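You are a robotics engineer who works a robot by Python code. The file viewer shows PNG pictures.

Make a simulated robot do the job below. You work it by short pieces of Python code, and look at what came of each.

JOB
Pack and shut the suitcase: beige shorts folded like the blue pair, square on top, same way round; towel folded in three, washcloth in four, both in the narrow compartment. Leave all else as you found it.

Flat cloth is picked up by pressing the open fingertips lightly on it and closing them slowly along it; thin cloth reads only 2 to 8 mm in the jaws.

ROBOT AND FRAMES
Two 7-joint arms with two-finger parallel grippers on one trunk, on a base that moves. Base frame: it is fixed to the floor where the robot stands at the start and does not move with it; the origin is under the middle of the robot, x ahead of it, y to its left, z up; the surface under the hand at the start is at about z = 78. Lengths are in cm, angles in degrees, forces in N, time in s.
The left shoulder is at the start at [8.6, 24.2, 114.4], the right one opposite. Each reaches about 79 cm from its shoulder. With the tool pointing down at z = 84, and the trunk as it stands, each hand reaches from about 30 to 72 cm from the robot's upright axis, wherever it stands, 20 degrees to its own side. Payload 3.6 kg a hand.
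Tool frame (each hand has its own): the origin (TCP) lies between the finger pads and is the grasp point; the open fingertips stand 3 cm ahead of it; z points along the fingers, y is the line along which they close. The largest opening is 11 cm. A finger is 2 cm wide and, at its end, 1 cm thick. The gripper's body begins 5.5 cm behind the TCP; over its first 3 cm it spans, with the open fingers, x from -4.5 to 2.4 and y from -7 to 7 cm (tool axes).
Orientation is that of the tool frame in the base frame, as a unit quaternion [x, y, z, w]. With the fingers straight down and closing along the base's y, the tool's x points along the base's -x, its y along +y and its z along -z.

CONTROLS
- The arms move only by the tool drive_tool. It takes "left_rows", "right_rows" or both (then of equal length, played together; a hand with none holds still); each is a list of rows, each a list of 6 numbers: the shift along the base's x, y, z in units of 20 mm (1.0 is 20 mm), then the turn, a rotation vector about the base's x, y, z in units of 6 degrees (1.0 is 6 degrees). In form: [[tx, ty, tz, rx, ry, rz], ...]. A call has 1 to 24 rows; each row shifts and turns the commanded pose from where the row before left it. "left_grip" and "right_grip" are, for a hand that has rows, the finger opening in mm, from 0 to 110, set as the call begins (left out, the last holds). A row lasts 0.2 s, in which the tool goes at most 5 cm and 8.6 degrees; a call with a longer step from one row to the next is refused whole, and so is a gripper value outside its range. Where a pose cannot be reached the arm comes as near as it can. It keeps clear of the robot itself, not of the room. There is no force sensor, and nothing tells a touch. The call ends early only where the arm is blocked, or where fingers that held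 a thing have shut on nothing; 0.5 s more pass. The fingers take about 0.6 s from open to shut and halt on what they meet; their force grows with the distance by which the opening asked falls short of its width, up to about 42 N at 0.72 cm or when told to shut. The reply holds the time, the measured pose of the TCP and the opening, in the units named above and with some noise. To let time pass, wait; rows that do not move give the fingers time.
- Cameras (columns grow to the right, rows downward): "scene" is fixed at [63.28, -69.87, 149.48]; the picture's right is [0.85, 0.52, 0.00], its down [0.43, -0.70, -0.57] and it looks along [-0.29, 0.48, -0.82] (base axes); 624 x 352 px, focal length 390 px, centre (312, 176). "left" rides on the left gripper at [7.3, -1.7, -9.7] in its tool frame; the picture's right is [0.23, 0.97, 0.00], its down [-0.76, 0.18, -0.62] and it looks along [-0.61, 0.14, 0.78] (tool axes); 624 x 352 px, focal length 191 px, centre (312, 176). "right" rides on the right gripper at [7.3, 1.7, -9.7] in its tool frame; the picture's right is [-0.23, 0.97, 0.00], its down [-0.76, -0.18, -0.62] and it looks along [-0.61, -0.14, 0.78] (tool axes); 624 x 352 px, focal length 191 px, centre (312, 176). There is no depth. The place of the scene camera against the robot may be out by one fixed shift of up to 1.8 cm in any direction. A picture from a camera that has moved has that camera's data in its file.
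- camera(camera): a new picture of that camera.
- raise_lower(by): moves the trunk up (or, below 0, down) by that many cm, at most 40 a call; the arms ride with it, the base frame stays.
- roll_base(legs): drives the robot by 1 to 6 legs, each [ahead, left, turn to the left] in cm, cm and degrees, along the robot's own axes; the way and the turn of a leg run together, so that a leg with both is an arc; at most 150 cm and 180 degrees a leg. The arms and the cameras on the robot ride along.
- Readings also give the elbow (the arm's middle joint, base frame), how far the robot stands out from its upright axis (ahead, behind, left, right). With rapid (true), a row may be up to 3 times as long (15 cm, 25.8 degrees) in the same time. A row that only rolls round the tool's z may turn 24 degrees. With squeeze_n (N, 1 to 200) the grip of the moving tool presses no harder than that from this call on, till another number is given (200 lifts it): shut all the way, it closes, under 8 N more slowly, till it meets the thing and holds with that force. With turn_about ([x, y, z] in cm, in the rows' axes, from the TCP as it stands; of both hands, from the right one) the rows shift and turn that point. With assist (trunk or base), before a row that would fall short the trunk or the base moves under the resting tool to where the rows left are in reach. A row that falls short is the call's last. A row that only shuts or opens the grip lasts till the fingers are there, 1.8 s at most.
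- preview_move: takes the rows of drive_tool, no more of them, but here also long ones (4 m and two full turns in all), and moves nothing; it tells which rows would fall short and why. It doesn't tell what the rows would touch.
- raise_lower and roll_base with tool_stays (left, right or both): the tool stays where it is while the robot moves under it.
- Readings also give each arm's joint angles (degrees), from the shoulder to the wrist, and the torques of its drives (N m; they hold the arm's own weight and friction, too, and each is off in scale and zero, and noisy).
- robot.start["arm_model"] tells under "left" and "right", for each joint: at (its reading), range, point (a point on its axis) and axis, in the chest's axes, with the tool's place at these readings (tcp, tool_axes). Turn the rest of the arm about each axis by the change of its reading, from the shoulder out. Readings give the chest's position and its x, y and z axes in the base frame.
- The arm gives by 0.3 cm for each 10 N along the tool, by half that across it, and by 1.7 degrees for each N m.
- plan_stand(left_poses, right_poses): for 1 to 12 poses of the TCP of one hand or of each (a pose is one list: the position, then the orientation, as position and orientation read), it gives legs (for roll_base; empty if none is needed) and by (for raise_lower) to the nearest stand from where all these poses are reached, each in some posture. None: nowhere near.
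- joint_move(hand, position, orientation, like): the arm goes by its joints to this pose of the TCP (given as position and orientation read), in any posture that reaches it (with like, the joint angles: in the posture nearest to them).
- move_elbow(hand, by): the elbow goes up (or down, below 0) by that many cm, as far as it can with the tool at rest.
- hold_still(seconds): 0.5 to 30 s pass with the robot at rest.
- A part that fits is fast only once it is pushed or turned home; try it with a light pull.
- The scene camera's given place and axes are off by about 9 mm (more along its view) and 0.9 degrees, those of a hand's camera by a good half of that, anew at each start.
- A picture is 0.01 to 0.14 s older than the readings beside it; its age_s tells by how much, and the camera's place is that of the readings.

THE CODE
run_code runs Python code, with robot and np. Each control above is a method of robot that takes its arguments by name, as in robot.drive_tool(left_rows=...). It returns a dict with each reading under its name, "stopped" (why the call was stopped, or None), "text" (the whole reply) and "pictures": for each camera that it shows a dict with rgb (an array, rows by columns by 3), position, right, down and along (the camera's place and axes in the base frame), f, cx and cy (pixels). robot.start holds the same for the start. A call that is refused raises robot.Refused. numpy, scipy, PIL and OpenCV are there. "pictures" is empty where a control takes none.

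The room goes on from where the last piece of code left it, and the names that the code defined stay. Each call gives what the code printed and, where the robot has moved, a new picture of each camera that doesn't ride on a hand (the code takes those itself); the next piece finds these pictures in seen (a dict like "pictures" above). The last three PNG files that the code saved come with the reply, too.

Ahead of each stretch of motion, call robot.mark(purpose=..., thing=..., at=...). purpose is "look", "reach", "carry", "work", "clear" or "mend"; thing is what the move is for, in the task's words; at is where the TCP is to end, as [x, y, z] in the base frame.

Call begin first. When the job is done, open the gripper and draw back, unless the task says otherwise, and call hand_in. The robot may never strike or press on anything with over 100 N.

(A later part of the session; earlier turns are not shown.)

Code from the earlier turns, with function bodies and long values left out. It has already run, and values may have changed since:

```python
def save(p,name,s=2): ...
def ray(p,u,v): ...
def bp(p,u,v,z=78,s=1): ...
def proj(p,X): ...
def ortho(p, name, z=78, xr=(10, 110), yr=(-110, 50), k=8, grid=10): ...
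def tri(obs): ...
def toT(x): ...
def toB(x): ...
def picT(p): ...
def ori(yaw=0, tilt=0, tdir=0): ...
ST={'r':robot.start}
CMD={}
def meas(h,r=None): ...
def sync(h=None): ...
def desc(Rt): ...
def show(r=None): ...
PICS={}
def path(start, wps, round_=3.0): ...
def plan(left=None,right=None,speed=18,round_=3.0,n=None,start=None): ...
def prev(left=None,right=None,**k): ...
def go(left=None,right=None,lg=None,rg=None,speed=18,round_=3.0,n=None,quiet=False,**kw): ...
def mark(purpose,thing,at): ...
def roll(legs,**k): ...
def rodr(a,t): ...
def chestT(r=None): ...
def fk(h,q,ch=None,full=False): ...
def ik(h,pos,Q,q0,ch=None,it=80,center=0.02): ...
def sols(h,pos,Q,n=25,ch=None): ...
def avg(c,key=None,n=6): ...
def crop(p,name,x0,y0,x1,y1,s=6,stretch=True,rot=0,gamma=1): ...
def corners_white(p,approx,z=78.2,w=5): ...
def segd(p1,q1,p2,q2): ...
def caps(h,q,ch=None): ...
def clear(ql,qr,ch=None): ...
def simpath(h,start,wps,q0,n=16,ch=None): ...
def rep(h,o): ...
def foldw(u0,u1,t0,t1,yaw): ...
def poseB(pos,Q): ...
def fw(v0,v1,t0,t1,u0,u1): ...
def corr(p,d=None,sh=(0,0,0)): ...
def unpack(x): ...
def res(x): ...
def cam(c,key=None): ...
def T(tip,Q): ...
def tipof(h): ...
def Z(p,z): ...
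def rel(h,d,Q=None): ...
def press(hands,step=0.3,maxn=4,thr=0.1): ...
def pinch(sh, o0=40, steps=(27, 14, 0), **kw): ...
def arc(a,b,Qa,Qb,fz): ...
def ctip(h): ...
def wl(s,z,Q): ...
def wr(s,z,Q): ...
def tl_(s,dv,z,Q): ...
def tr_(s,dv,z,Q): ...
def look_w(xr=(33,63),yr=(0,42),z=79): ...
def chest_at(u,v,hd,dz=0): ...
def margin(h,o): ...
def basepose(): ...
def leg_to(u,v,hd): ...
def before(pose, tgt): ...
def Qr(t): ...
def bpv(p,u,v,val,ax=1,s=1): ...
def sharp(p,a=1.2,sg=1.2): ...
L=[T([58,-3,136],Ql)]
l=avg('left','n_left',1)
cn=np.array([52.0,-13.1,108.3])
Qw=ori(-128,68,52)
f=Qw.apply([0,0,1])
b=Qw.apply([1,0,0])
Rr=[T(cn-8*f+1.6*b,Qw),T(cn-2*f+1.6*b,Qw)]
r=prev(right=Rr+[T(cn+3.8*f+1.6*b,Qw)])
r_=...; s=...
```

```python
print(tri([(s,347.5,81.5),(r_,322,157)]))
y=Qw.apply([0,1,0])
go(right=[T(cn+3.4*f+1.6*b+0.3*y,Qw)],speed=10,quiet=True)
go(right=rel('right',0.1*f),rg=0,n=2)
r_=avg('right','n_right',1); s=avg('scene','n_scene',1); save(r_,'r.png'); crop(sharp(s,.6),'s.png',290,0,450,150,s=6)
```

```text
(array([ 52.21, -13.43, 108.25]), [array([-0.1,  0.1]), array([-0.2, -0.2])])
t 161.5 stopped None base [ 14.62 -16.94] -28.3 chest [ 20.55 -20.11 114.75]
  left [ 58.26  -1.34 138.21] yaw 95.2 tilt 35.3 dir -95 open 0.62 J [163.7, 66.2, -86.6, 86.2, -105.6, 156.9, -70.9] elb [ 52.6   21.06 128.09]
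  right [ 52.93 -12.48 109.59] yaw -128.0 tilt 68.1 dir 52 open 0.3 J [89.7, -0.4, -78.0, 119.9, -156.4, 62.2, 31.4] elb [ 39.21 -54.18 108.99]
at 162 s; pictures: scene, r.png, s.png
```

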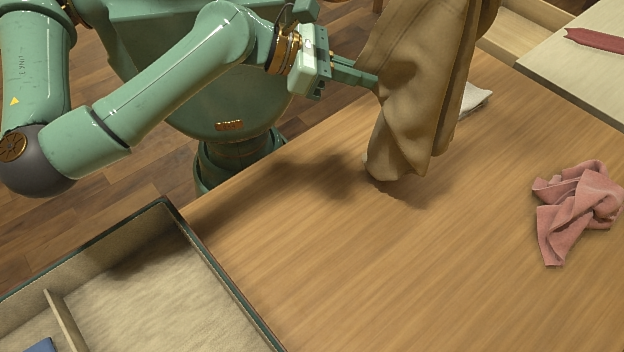

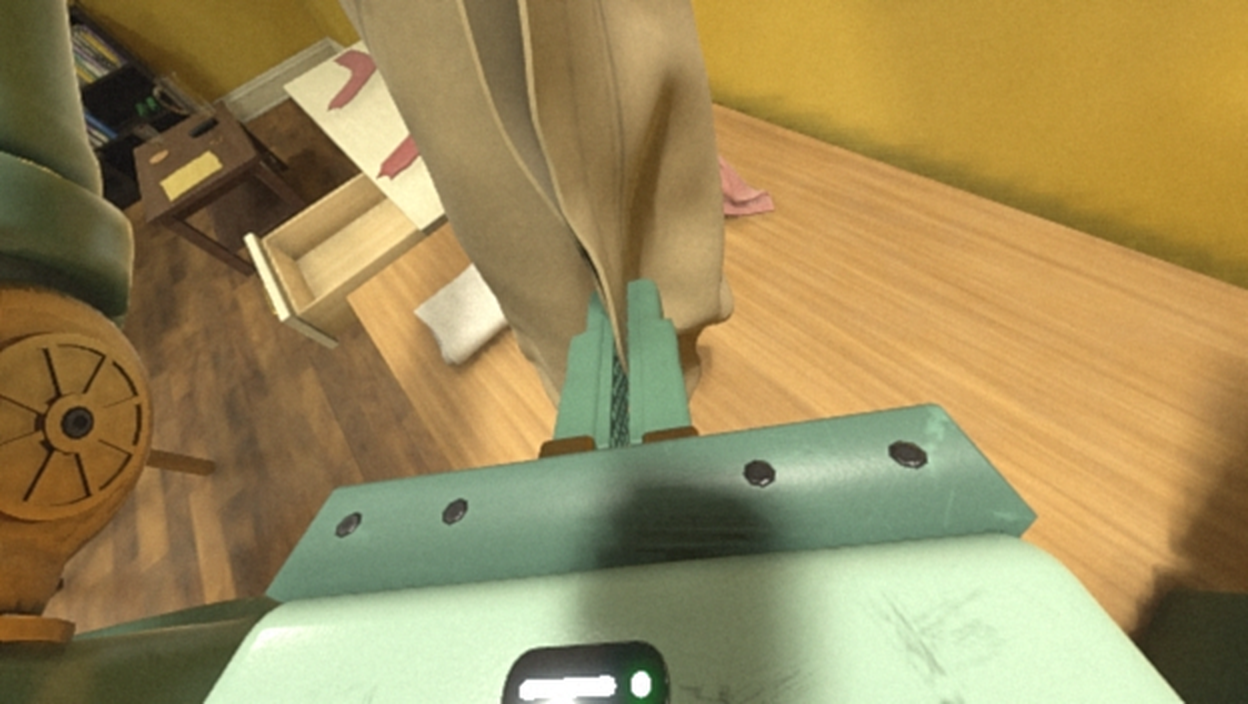

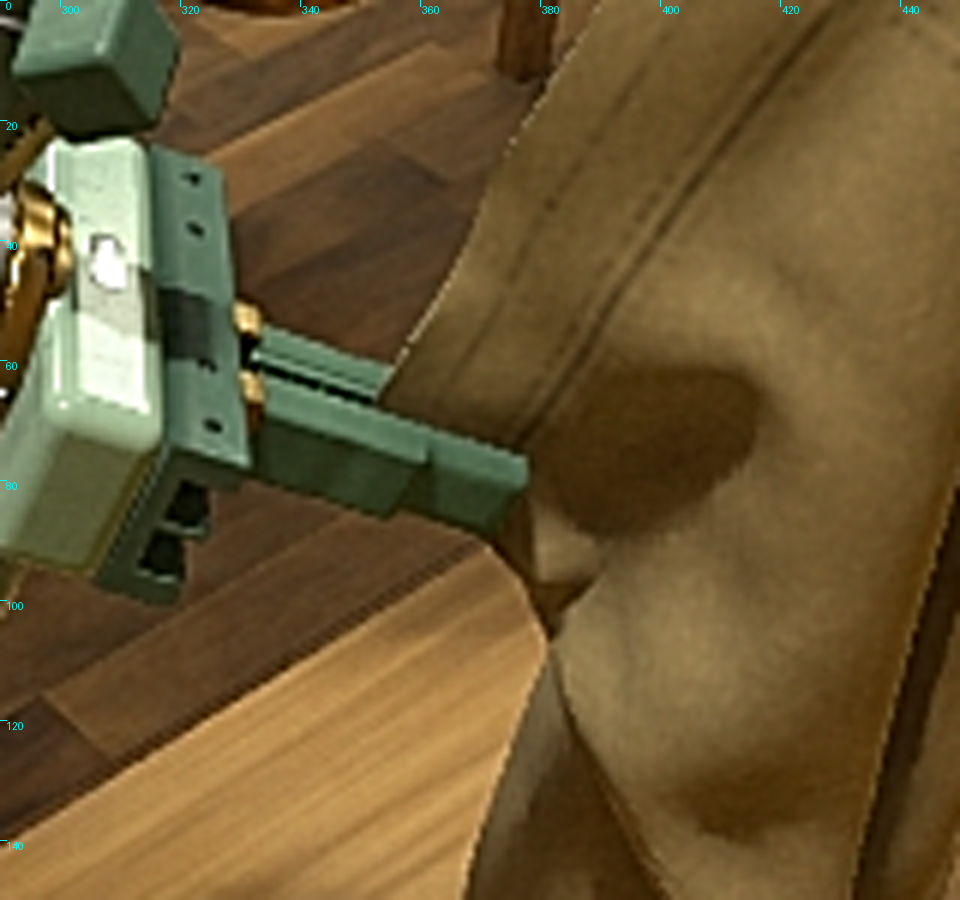

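```python
print(np.linalg.norm(tipof('left')-(tipof('right')-3.2*f)))
tg=(-6,-11,0)
hl=T([33,2,127],ori(180,42,0)); hr=T([35,-25,124.5],ori(-90,42,0))
L=[before(hl,tg)]; Rr=[before(hr,tg)]
print(L[0][0],Rr[0][0]); r=prev(left=L,right=Rr)
out,end=plan(L,Rr); print(np.round([np.linalg.norm((a[0]+3*a[1].apply([0,0,1]))-b[0]) for a,b in zip(end['left'],end['right'])],1))
```

```text
28.28369142472652
[ 53.35 -23.05 129.23] [ 42.3  -47.76 126.73]
every row is in reach
[28.5 27.8 26.5 25.4 24.5 23.7 23.2 22.9 22.9 23.2 23.6 24.4 25.3 26.4 27. ]
at 162 s; pictures: scene
```

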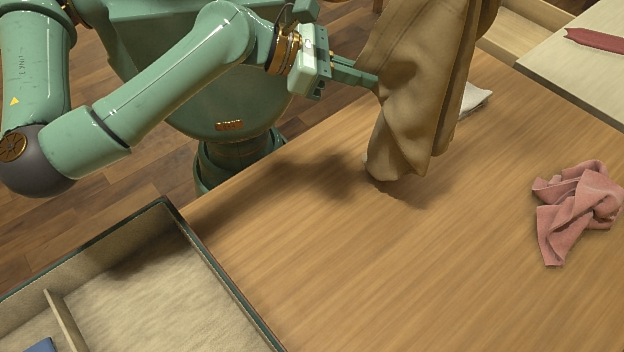

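```python
mark('work','beige shorts, stretch the waistband',[49,2,127])
roll([leg_to(10,-11,0)],tool_stays='both')
hl=T([49,2,128],ori(180,42,0)); hr=T([51,-25,125.5],ori(-90,42,0))
r=prev(left=[hl],right=[hr])
if 'every row' in r['text']:
    go(left=[hl],right=[hr],speed=14)
    r=robot.hold_still(seconds=1.0); ST['r']=r
    save(cam('right'),'r.png'); save(cam('left'),'l.png'); save(cam('scene'),'s.png')
```

```text
t 166.7 stopped None base [ 10.13 -11.18] -0.1 chest [ 16.79 -11.   114.68]
  left [ 58.39  -1.4  138.25] yaw 95.3 tilt 35.1 dir -95 open 0.51 J [141.1, 20.4, -80.6, 50.8, -92.0, 134.9, -79.7] elb [ 41.38  21.27 134.31]
  right [ 52.93 -12.53 109.6 ] yaw -128.2 tilt 68.0 dir 52 open 0.3 J [86.1, 42.6, -68.9, 142.2, -158.1, 68.5, 35.8] elb [ 42.85 -54.29 109.1 ]
every row is in reach
t 171.5 stopped None base [ 10.13 -11.18] -0.1 chest [ 16.74 -10.96 114.69]
  left [ 46.79   2.06 130.34] yaw 179.8 tilt 41.7 dir 0 open 0.48 J [153.1, 36.9, -77.9, 118.5, -118.8, 127.7, 38.6] elb [ 34.48  29.58 135.91]
  right [ 48.99 -24.98 127.64] yaw -89.9 tilt 41.9 dir 0 open 0.32 J [152.3, 40.0, -83.4, 122.1, -117.4, 119.4, -47.4] elb [ 34.36 -53.   134.68]
at 175 s; pictures: scene, r.png, l.png, s.png
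```

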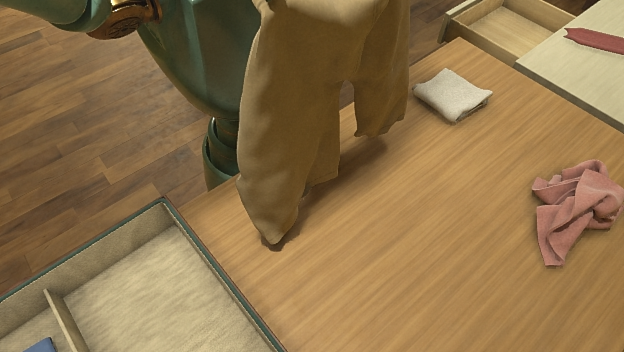

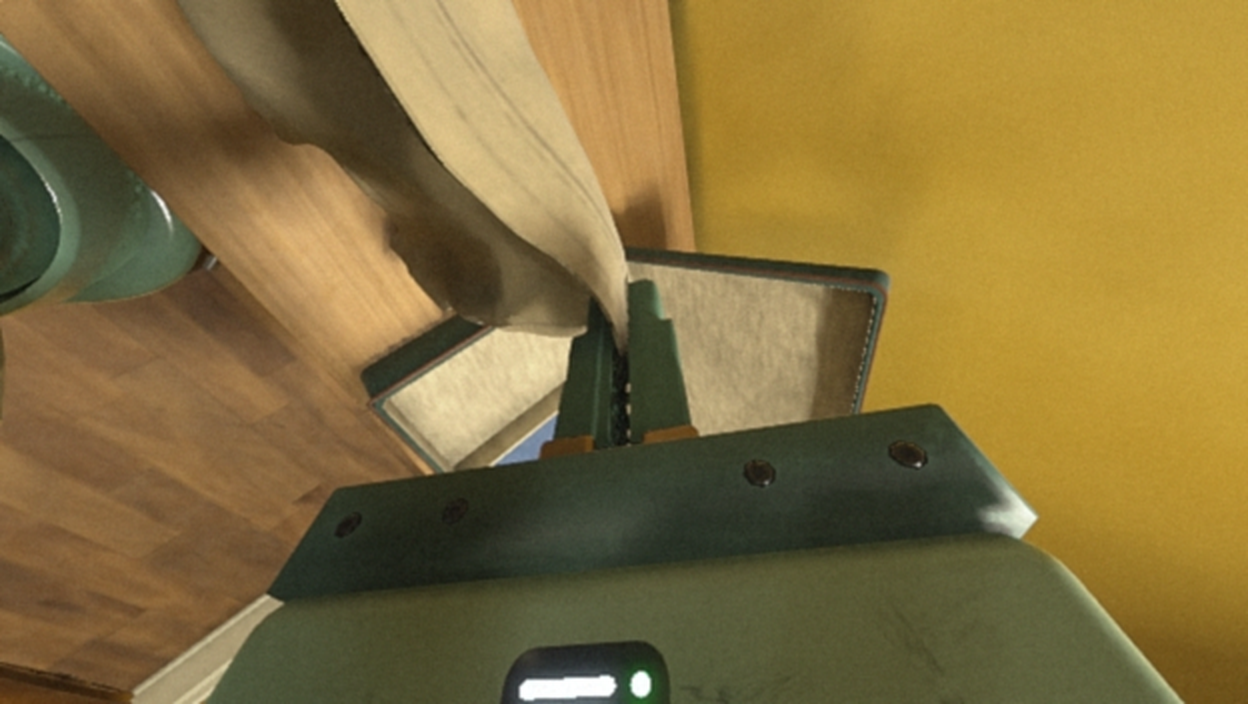

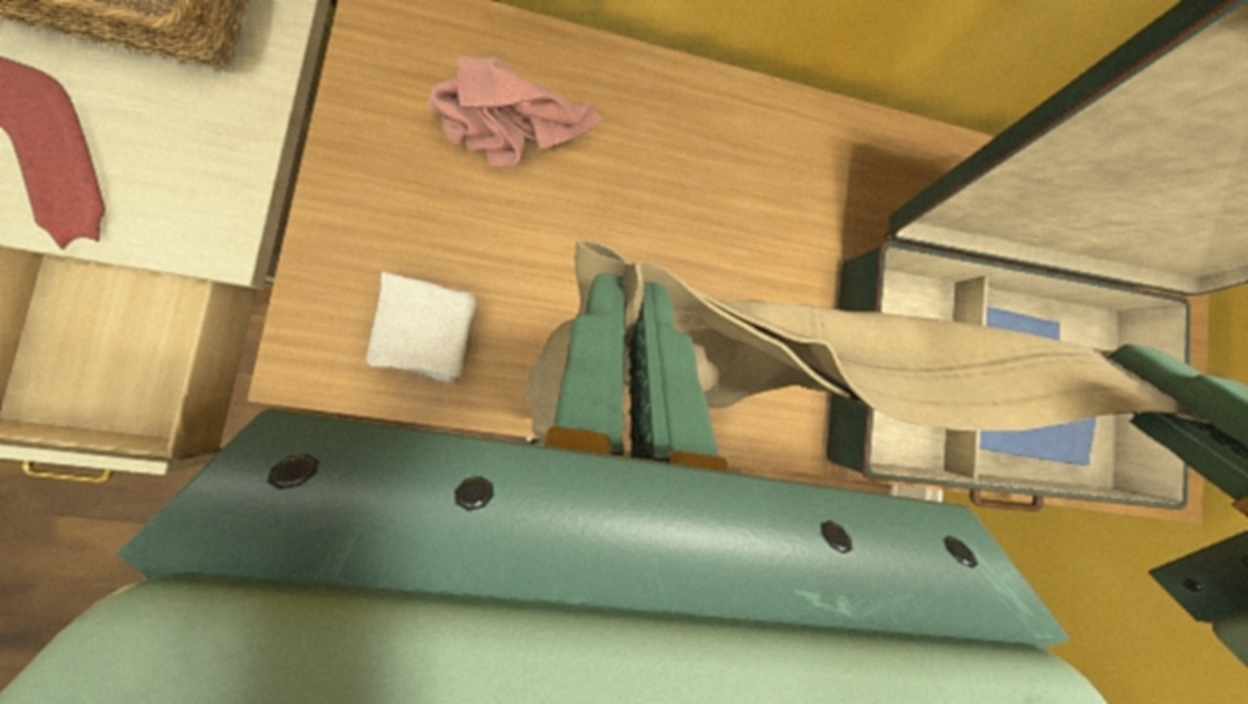

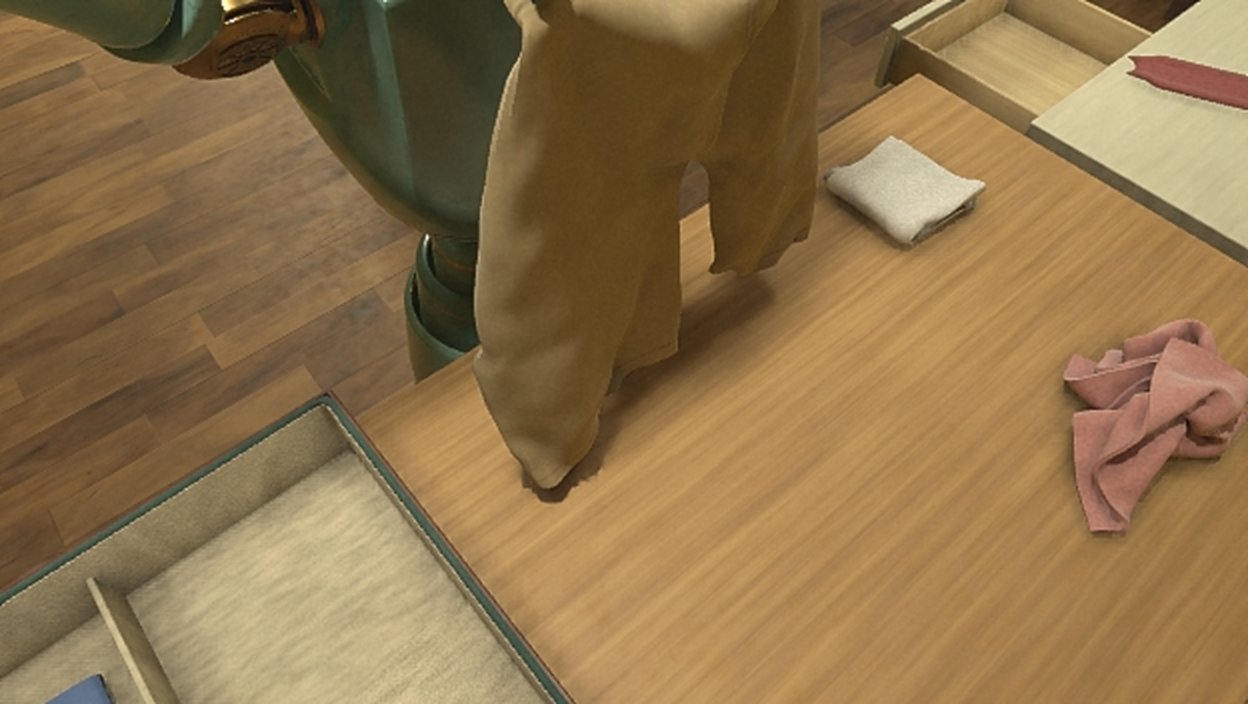

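```python
mark('work','beige shorts, lay out flat',[79,3,83])
roll([[-19,0,0]])
L=[T([31,4.5,112],ori(180,25,0)),T([35,4.5,101],ori(180,15,0)),T([45,4.5,91],ori(180,10,0)),T([53,4.5,87],ori(180,5,0))]
Rr=[T([32,-24.5,110],ori(-90,22,0)),T([35,-24.5,99],ori(-90,8,0)),T([44,-24.5,89],ori(-90,0,0)),T([51.5,-24.5,85.5],ori(-90,8,180))]
r=prev(left=L,right=Rr)
if 'every row' in r['text']:
    go(left=L,right=Rr,speed=16)
    save(cam('right'),'r.png'); save(cam('left'),'l.png'); save(cam('scene'),'s.png')
```

```text
t 176.7 stopped None base [ -9.16 -10.94] -0.1 chest [ -2.29 -10.97 114.69]
  left [ 27.79   2.1  130.36] yaw 179.7 tilt 41.8 dir -0 open 0.48 J [153.0, 37.0, -77.9, 118.6, -118.9, 127.6, 38.5] elb [ 15.53  29.71 135.83]
  right [ 29.94 -24.97 127.72] yaw -89.9 tilt 42.0 dir -0 open 0.32 J [152.3, 40.0, -83.4, 122.2, -117.4, 119.4, -47.3] elb [ 15.46 -52.97 134.71]
every row is in reach
t 181.0 stopped None base [ -9.17 -10.95] -0.1 chest [ -2.21 -10.96 114.67]
  left [52.83  4.54 89.97] yaw -179.8 tilt 4.8 dir -3 open 0.48 J [98.5, 24.0, -96.7, 70.2, -121.0, 94.2, 18.8] elb [ 29.37  23.22 112.91]
  right [ 51.93 -24.48  88.36] yaw -90.1 tilt 7.9 dir 179 open 0.32 J [99.9, 13.8, -105.1, 53.3, -107.4, 100.5, -83.1] elb [ 30.58 -39.82 113.11]
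at 183 s; pictures: scene, r.png, l.png, s.png
```

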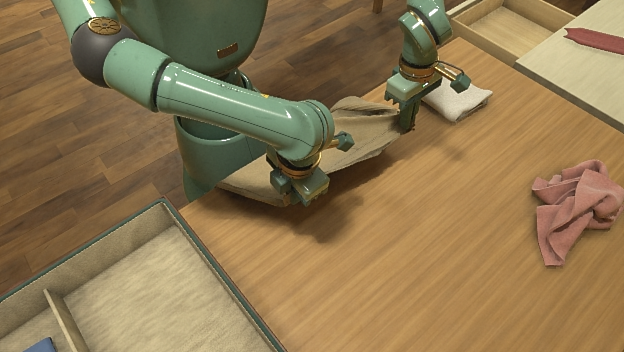

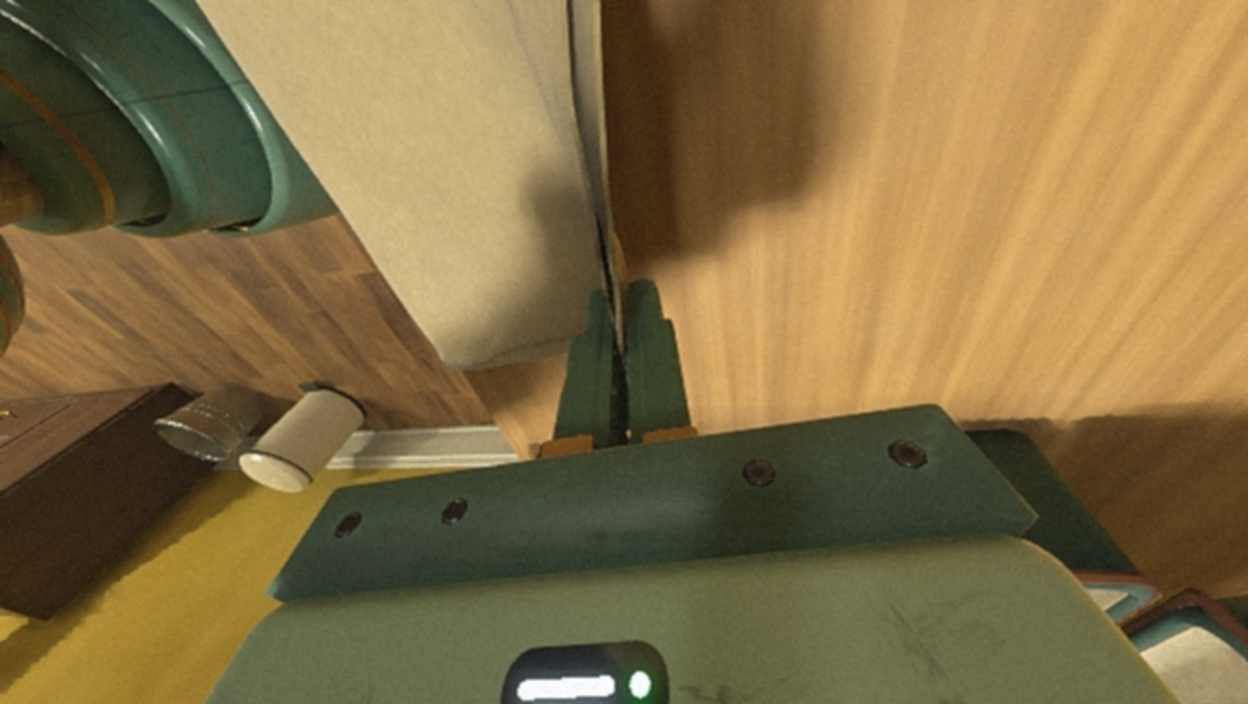

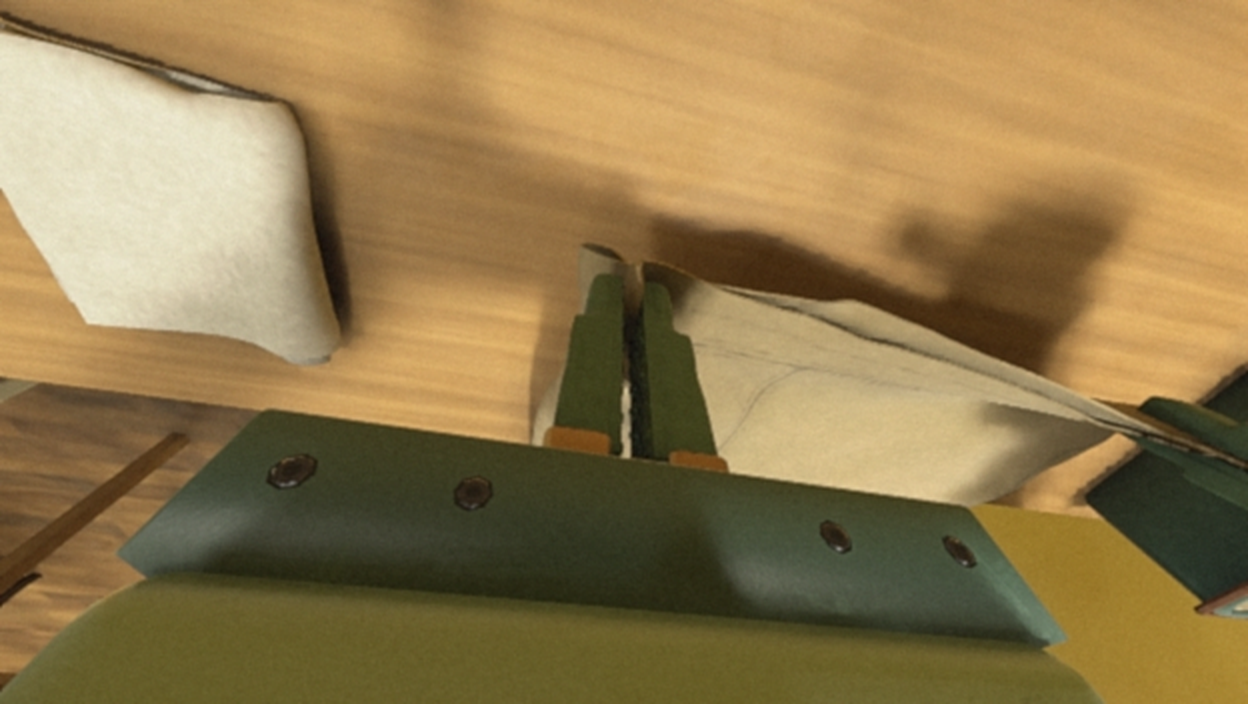

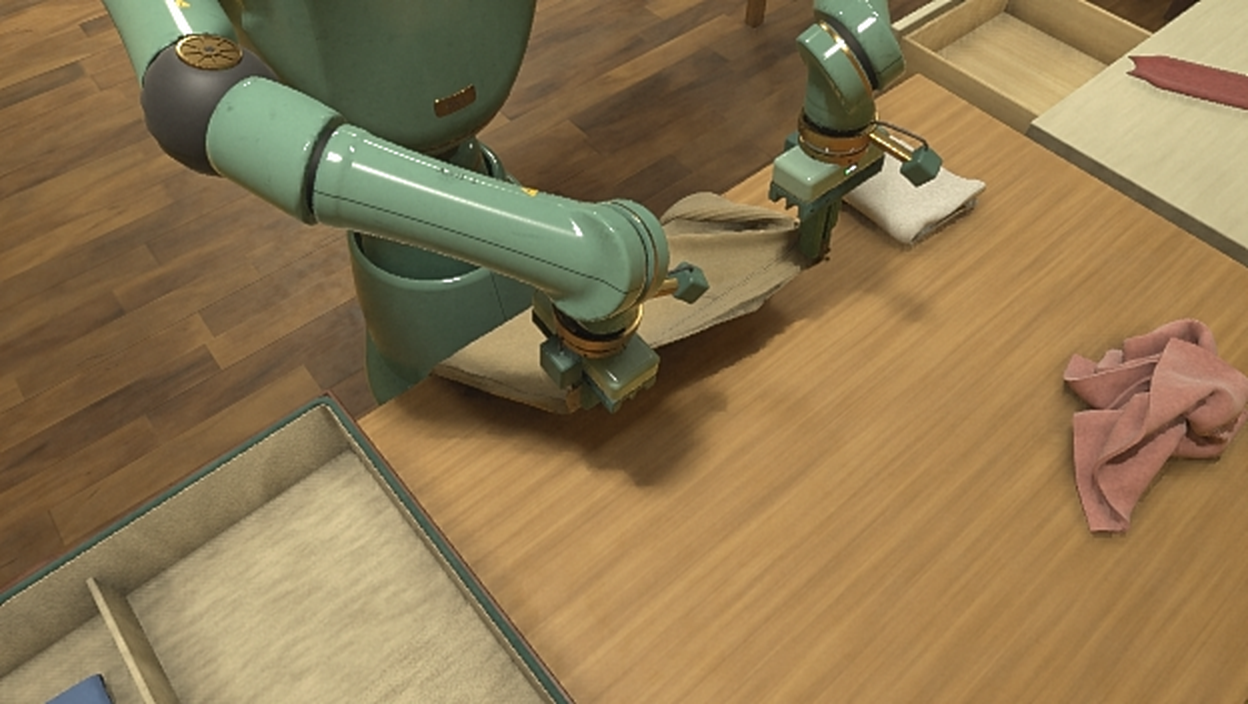

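```python
roll([[25.5,0,0]])
L=[T([81,4.5,79.5],ori(180,5,0))]; Rr=[T([79,-24.5,79.6],ori(-90,6,180))]
r=prev(left=L,right=Rr)
if 'every row' in r['text']:
    go(left=L,right=Rr,speed=10)
save(cam('right'),'r.png'); save(cam('left'),'l.png'); save(cam('scene'),'s.png')
```

```text
t 189.6 stopped None base [ 16.47 -11.  ] 0.2 chest [ 23.38 -11.   114.67]
  left [78.38  4.5  90.  ] yaw -179.8 tilt 4.8 dir -1 open 0.48 J [98.6, 24.0, -96.7, 70.3, -121.1, 94.2, 18.8] elb [ 54.93  23.16 112.9 ]
  right [ 77.52 -24.49  88.39] yaw -90.2 tilt 7.9 dir 179 open 0.32 J [99.9, 13.7, -105.0, 53.2, -107.4, 100.5, -83.1] elb [ 56.13 -39.9  113.2 ]
every row is in reach
t 191.1 stopped None base [ 16.46 -11.01] 0.2 chest [ 23.33 -11.01 114.68]
  left [80.7   4.5  82.61] yaw -179.9 tilt 4.8 dir -1 open 0.48 J [90.4, 17.2, -96.7, 54.8, -120.8, 86.2, 14.3] elb [ 55.34  19.58 108.49]
  right [ 79.23 -24.44  82.58] yaw -89.9 tilt 6.1 dir -179 open 0.32 J [92.8, 7.7, -105.2, 39.6, -107.6, 94.4, -87.4] elb [ 56.14 -36.61 109.29]
at 191 s; pictures: scene, r.png, l.png, s.png
```

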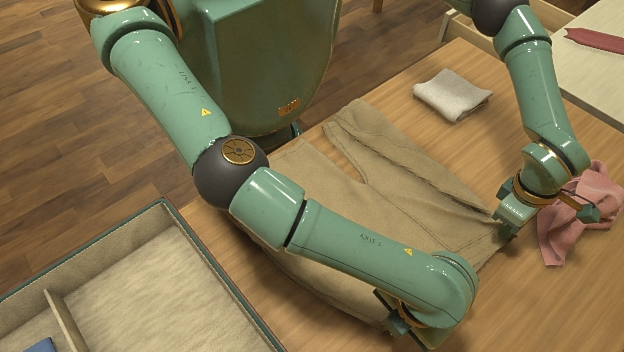

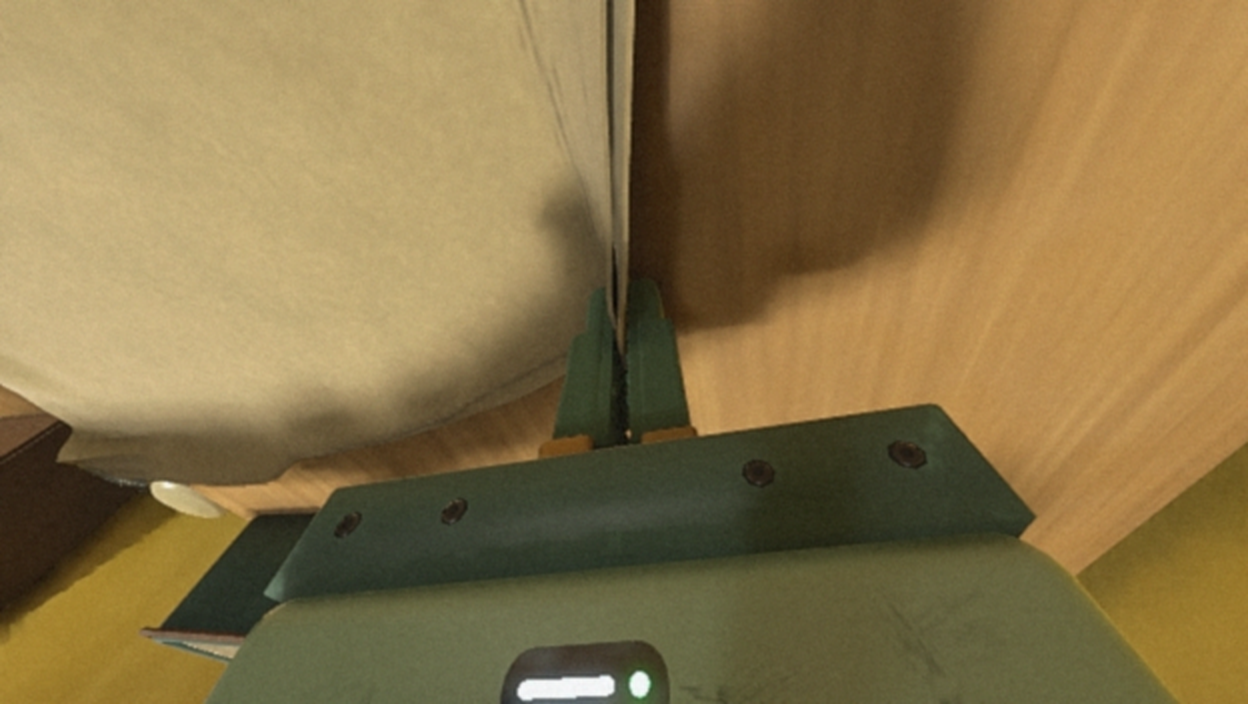

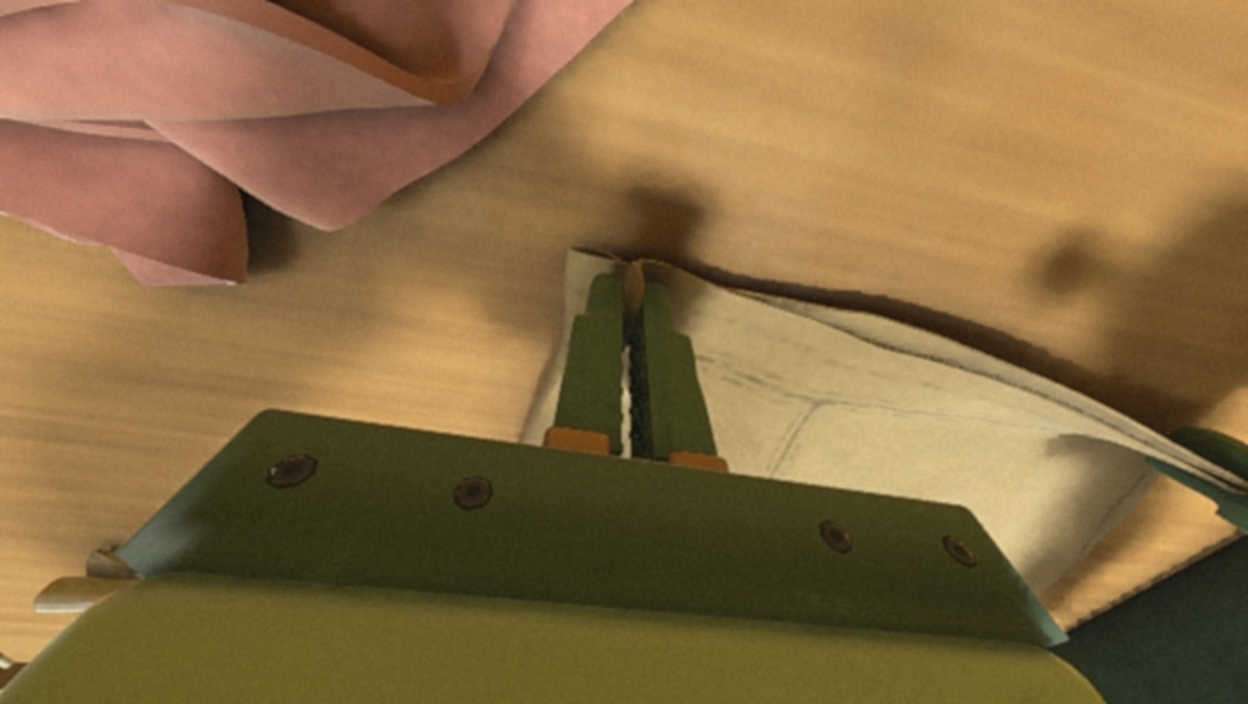

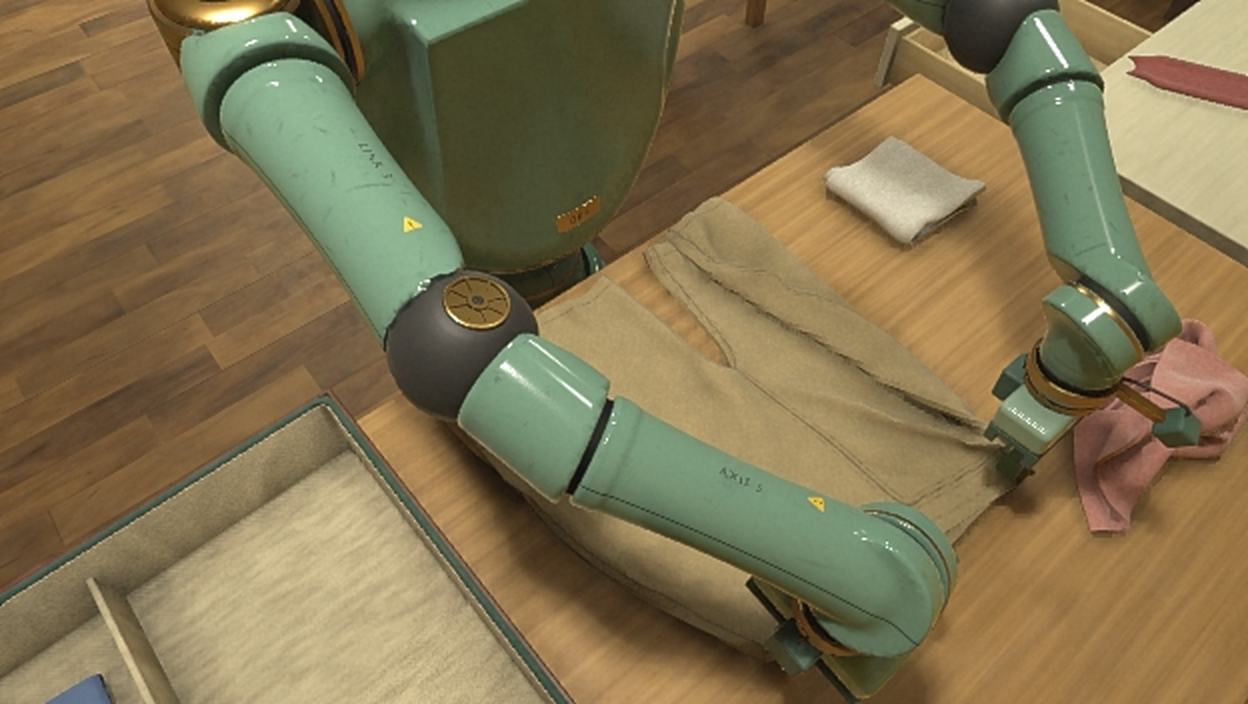

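```python
L=[T([84.5,4.5,78.3],ori(180,10,0))]; Rr=[T([82.5,-24.5,79.0],ori(-90,3,0))]
r=prev(left=L,right=Rr)
if 'every row' in r['text']:
    go(left=L,right=Rr,speed=8,quiet=True); print(tipof('left'),tipof('right'))
    mark('clear','beige shorts',[75,10,98])
    go(left=rel('left',[0,1.4,-0.15]),lg=30,n=2,quiet=True)
    go(left=rel('left',[0,1.6,0]),lg=62,n=2,quiet=True)
    L=[(CMD['left'][0]+[0,0,6],None),T([70,8,102],ori(180,25,0))]
    Rr=[T([85.5,-24.5,80],ori(-90,14,0)),T([86.5,-24.5,85],ori(-90,20,0)),T([72,-26,100],ori(-130,25,0))]
    r=prev(left=L,right=Rr)
    if 'every row' in r['text']: go(left=L,right=Rr,rg=25,speed=14,round_=1.5)
save(cam('right','p_right'),'r.png'); save(cam('left','p_left'),'l.png'); save(cam('scene','p_scene'),'s.png')
```

```text
every row is in reach
[84.38  4.46 78.53] [ 82.4  -24.5   79.04]
every row is in reach
t 197.3 stopped None base [ 16.46 -11.01] 0.2 chest [ 23.32 -10.99 114.68]
  left [ 68.65   8.03 104.72] yaw -179.8 tilt 25.0 dir -0 open 6.21 J [115.5, 47.2, -93.1, 116.7, -132.0, 100.6, 39.5] elb [ 47.83  34.04 120.19]
  right [ 70.67 -26.01 102.72] yaw -130.0 tilt 25.2 dir -0 open 2.53 J [115.5, 38.6, -97.6, 111.1, -131.8, 95.8, -4.8] elb [ 50.59 -52.43 120.6 ]
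at 197 s; pictures: scene, r.png, l.png, s.png
```

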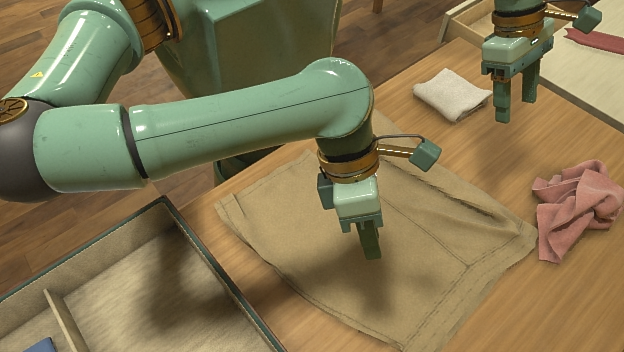

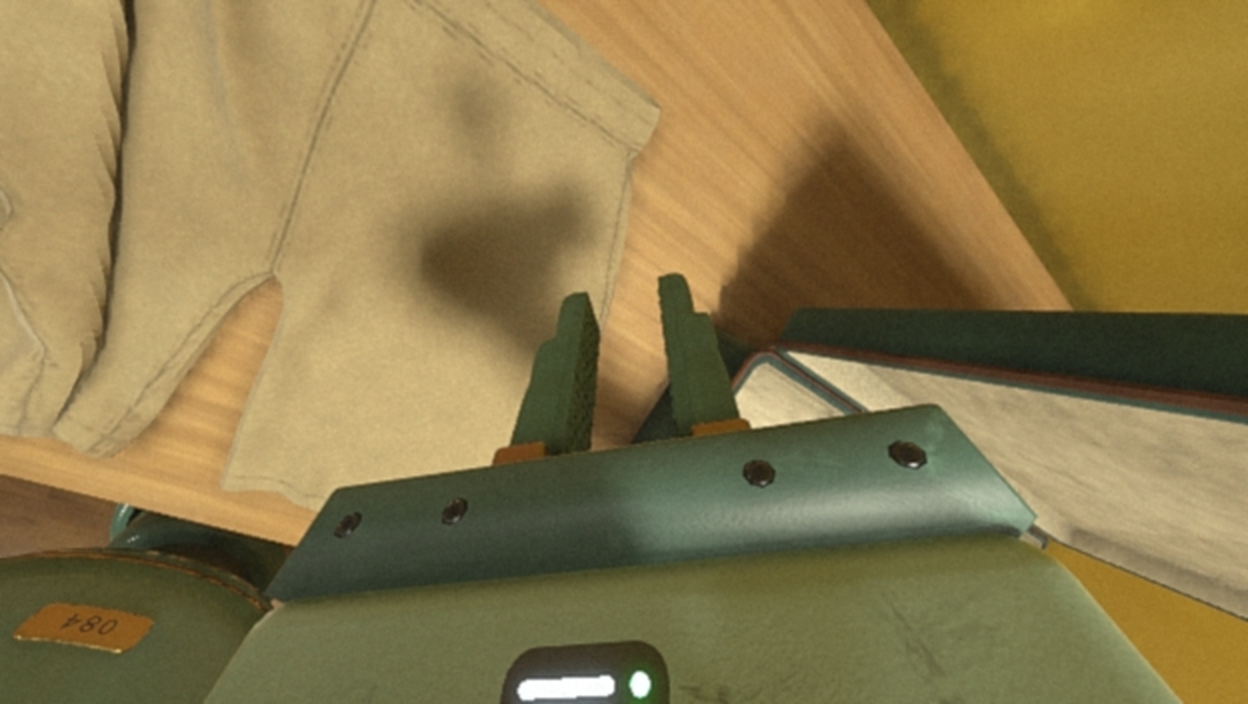

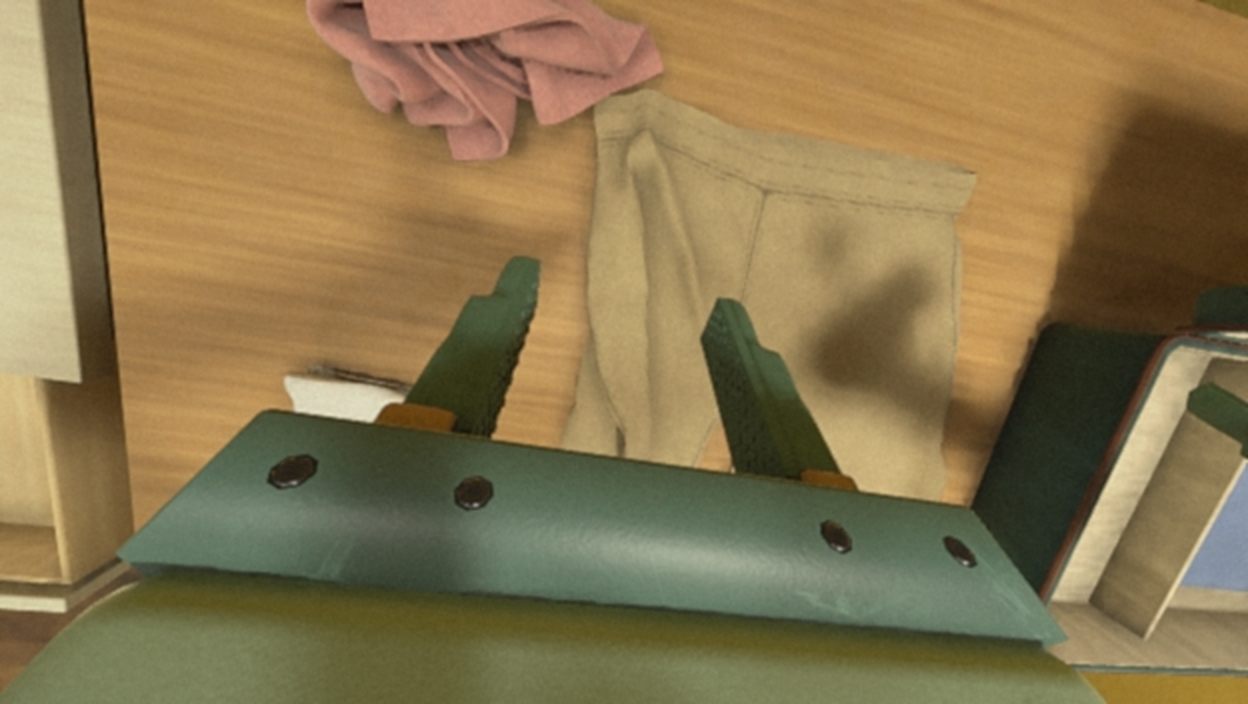

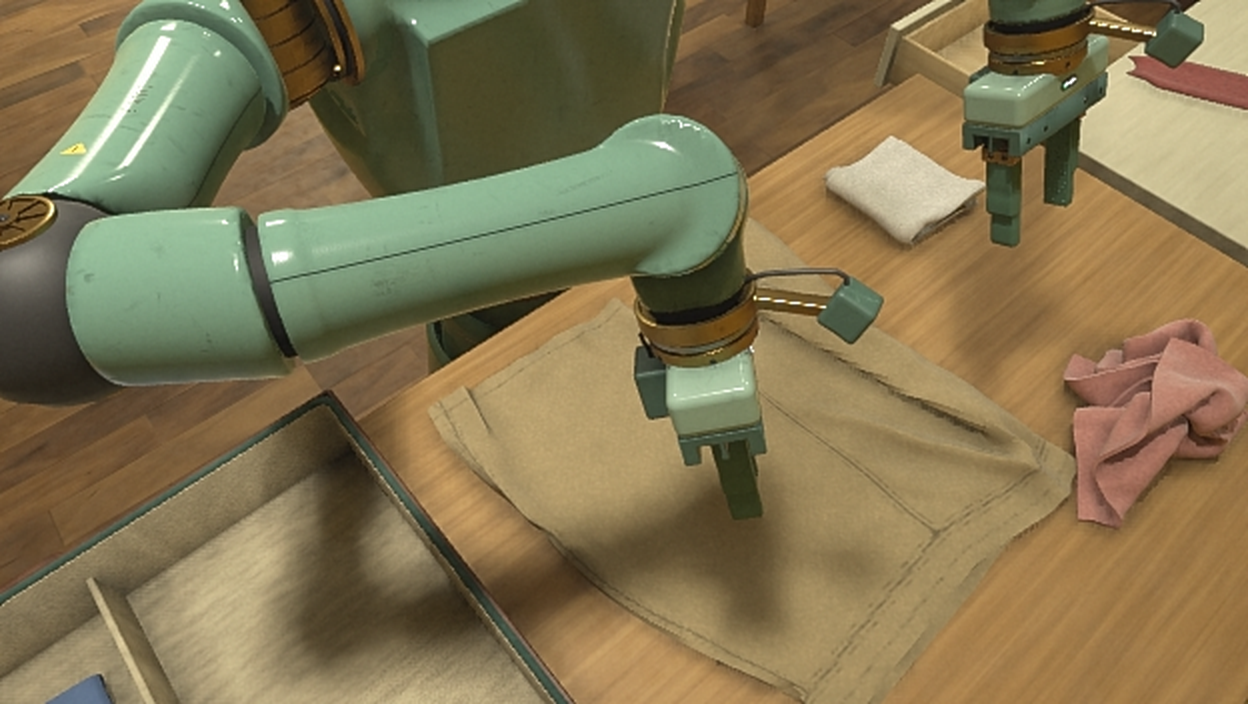

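```python
for c in('scene','left','right'): avg(c,'p_'+c,5)
k=dict(z=78.7,xr=(32,92),yr=(-44,26),k=17,grid=5)
ortho(sharp(PICS['p_scene']),'o1.png',**k); ortho(sharp(PICS['p_right']),'o2.png',**k); ortho(sharp(PICS['p_left']),'o3.png',**k)
```

```text
at 197 s; pictures: o1.png, o2.png, o3.png
```

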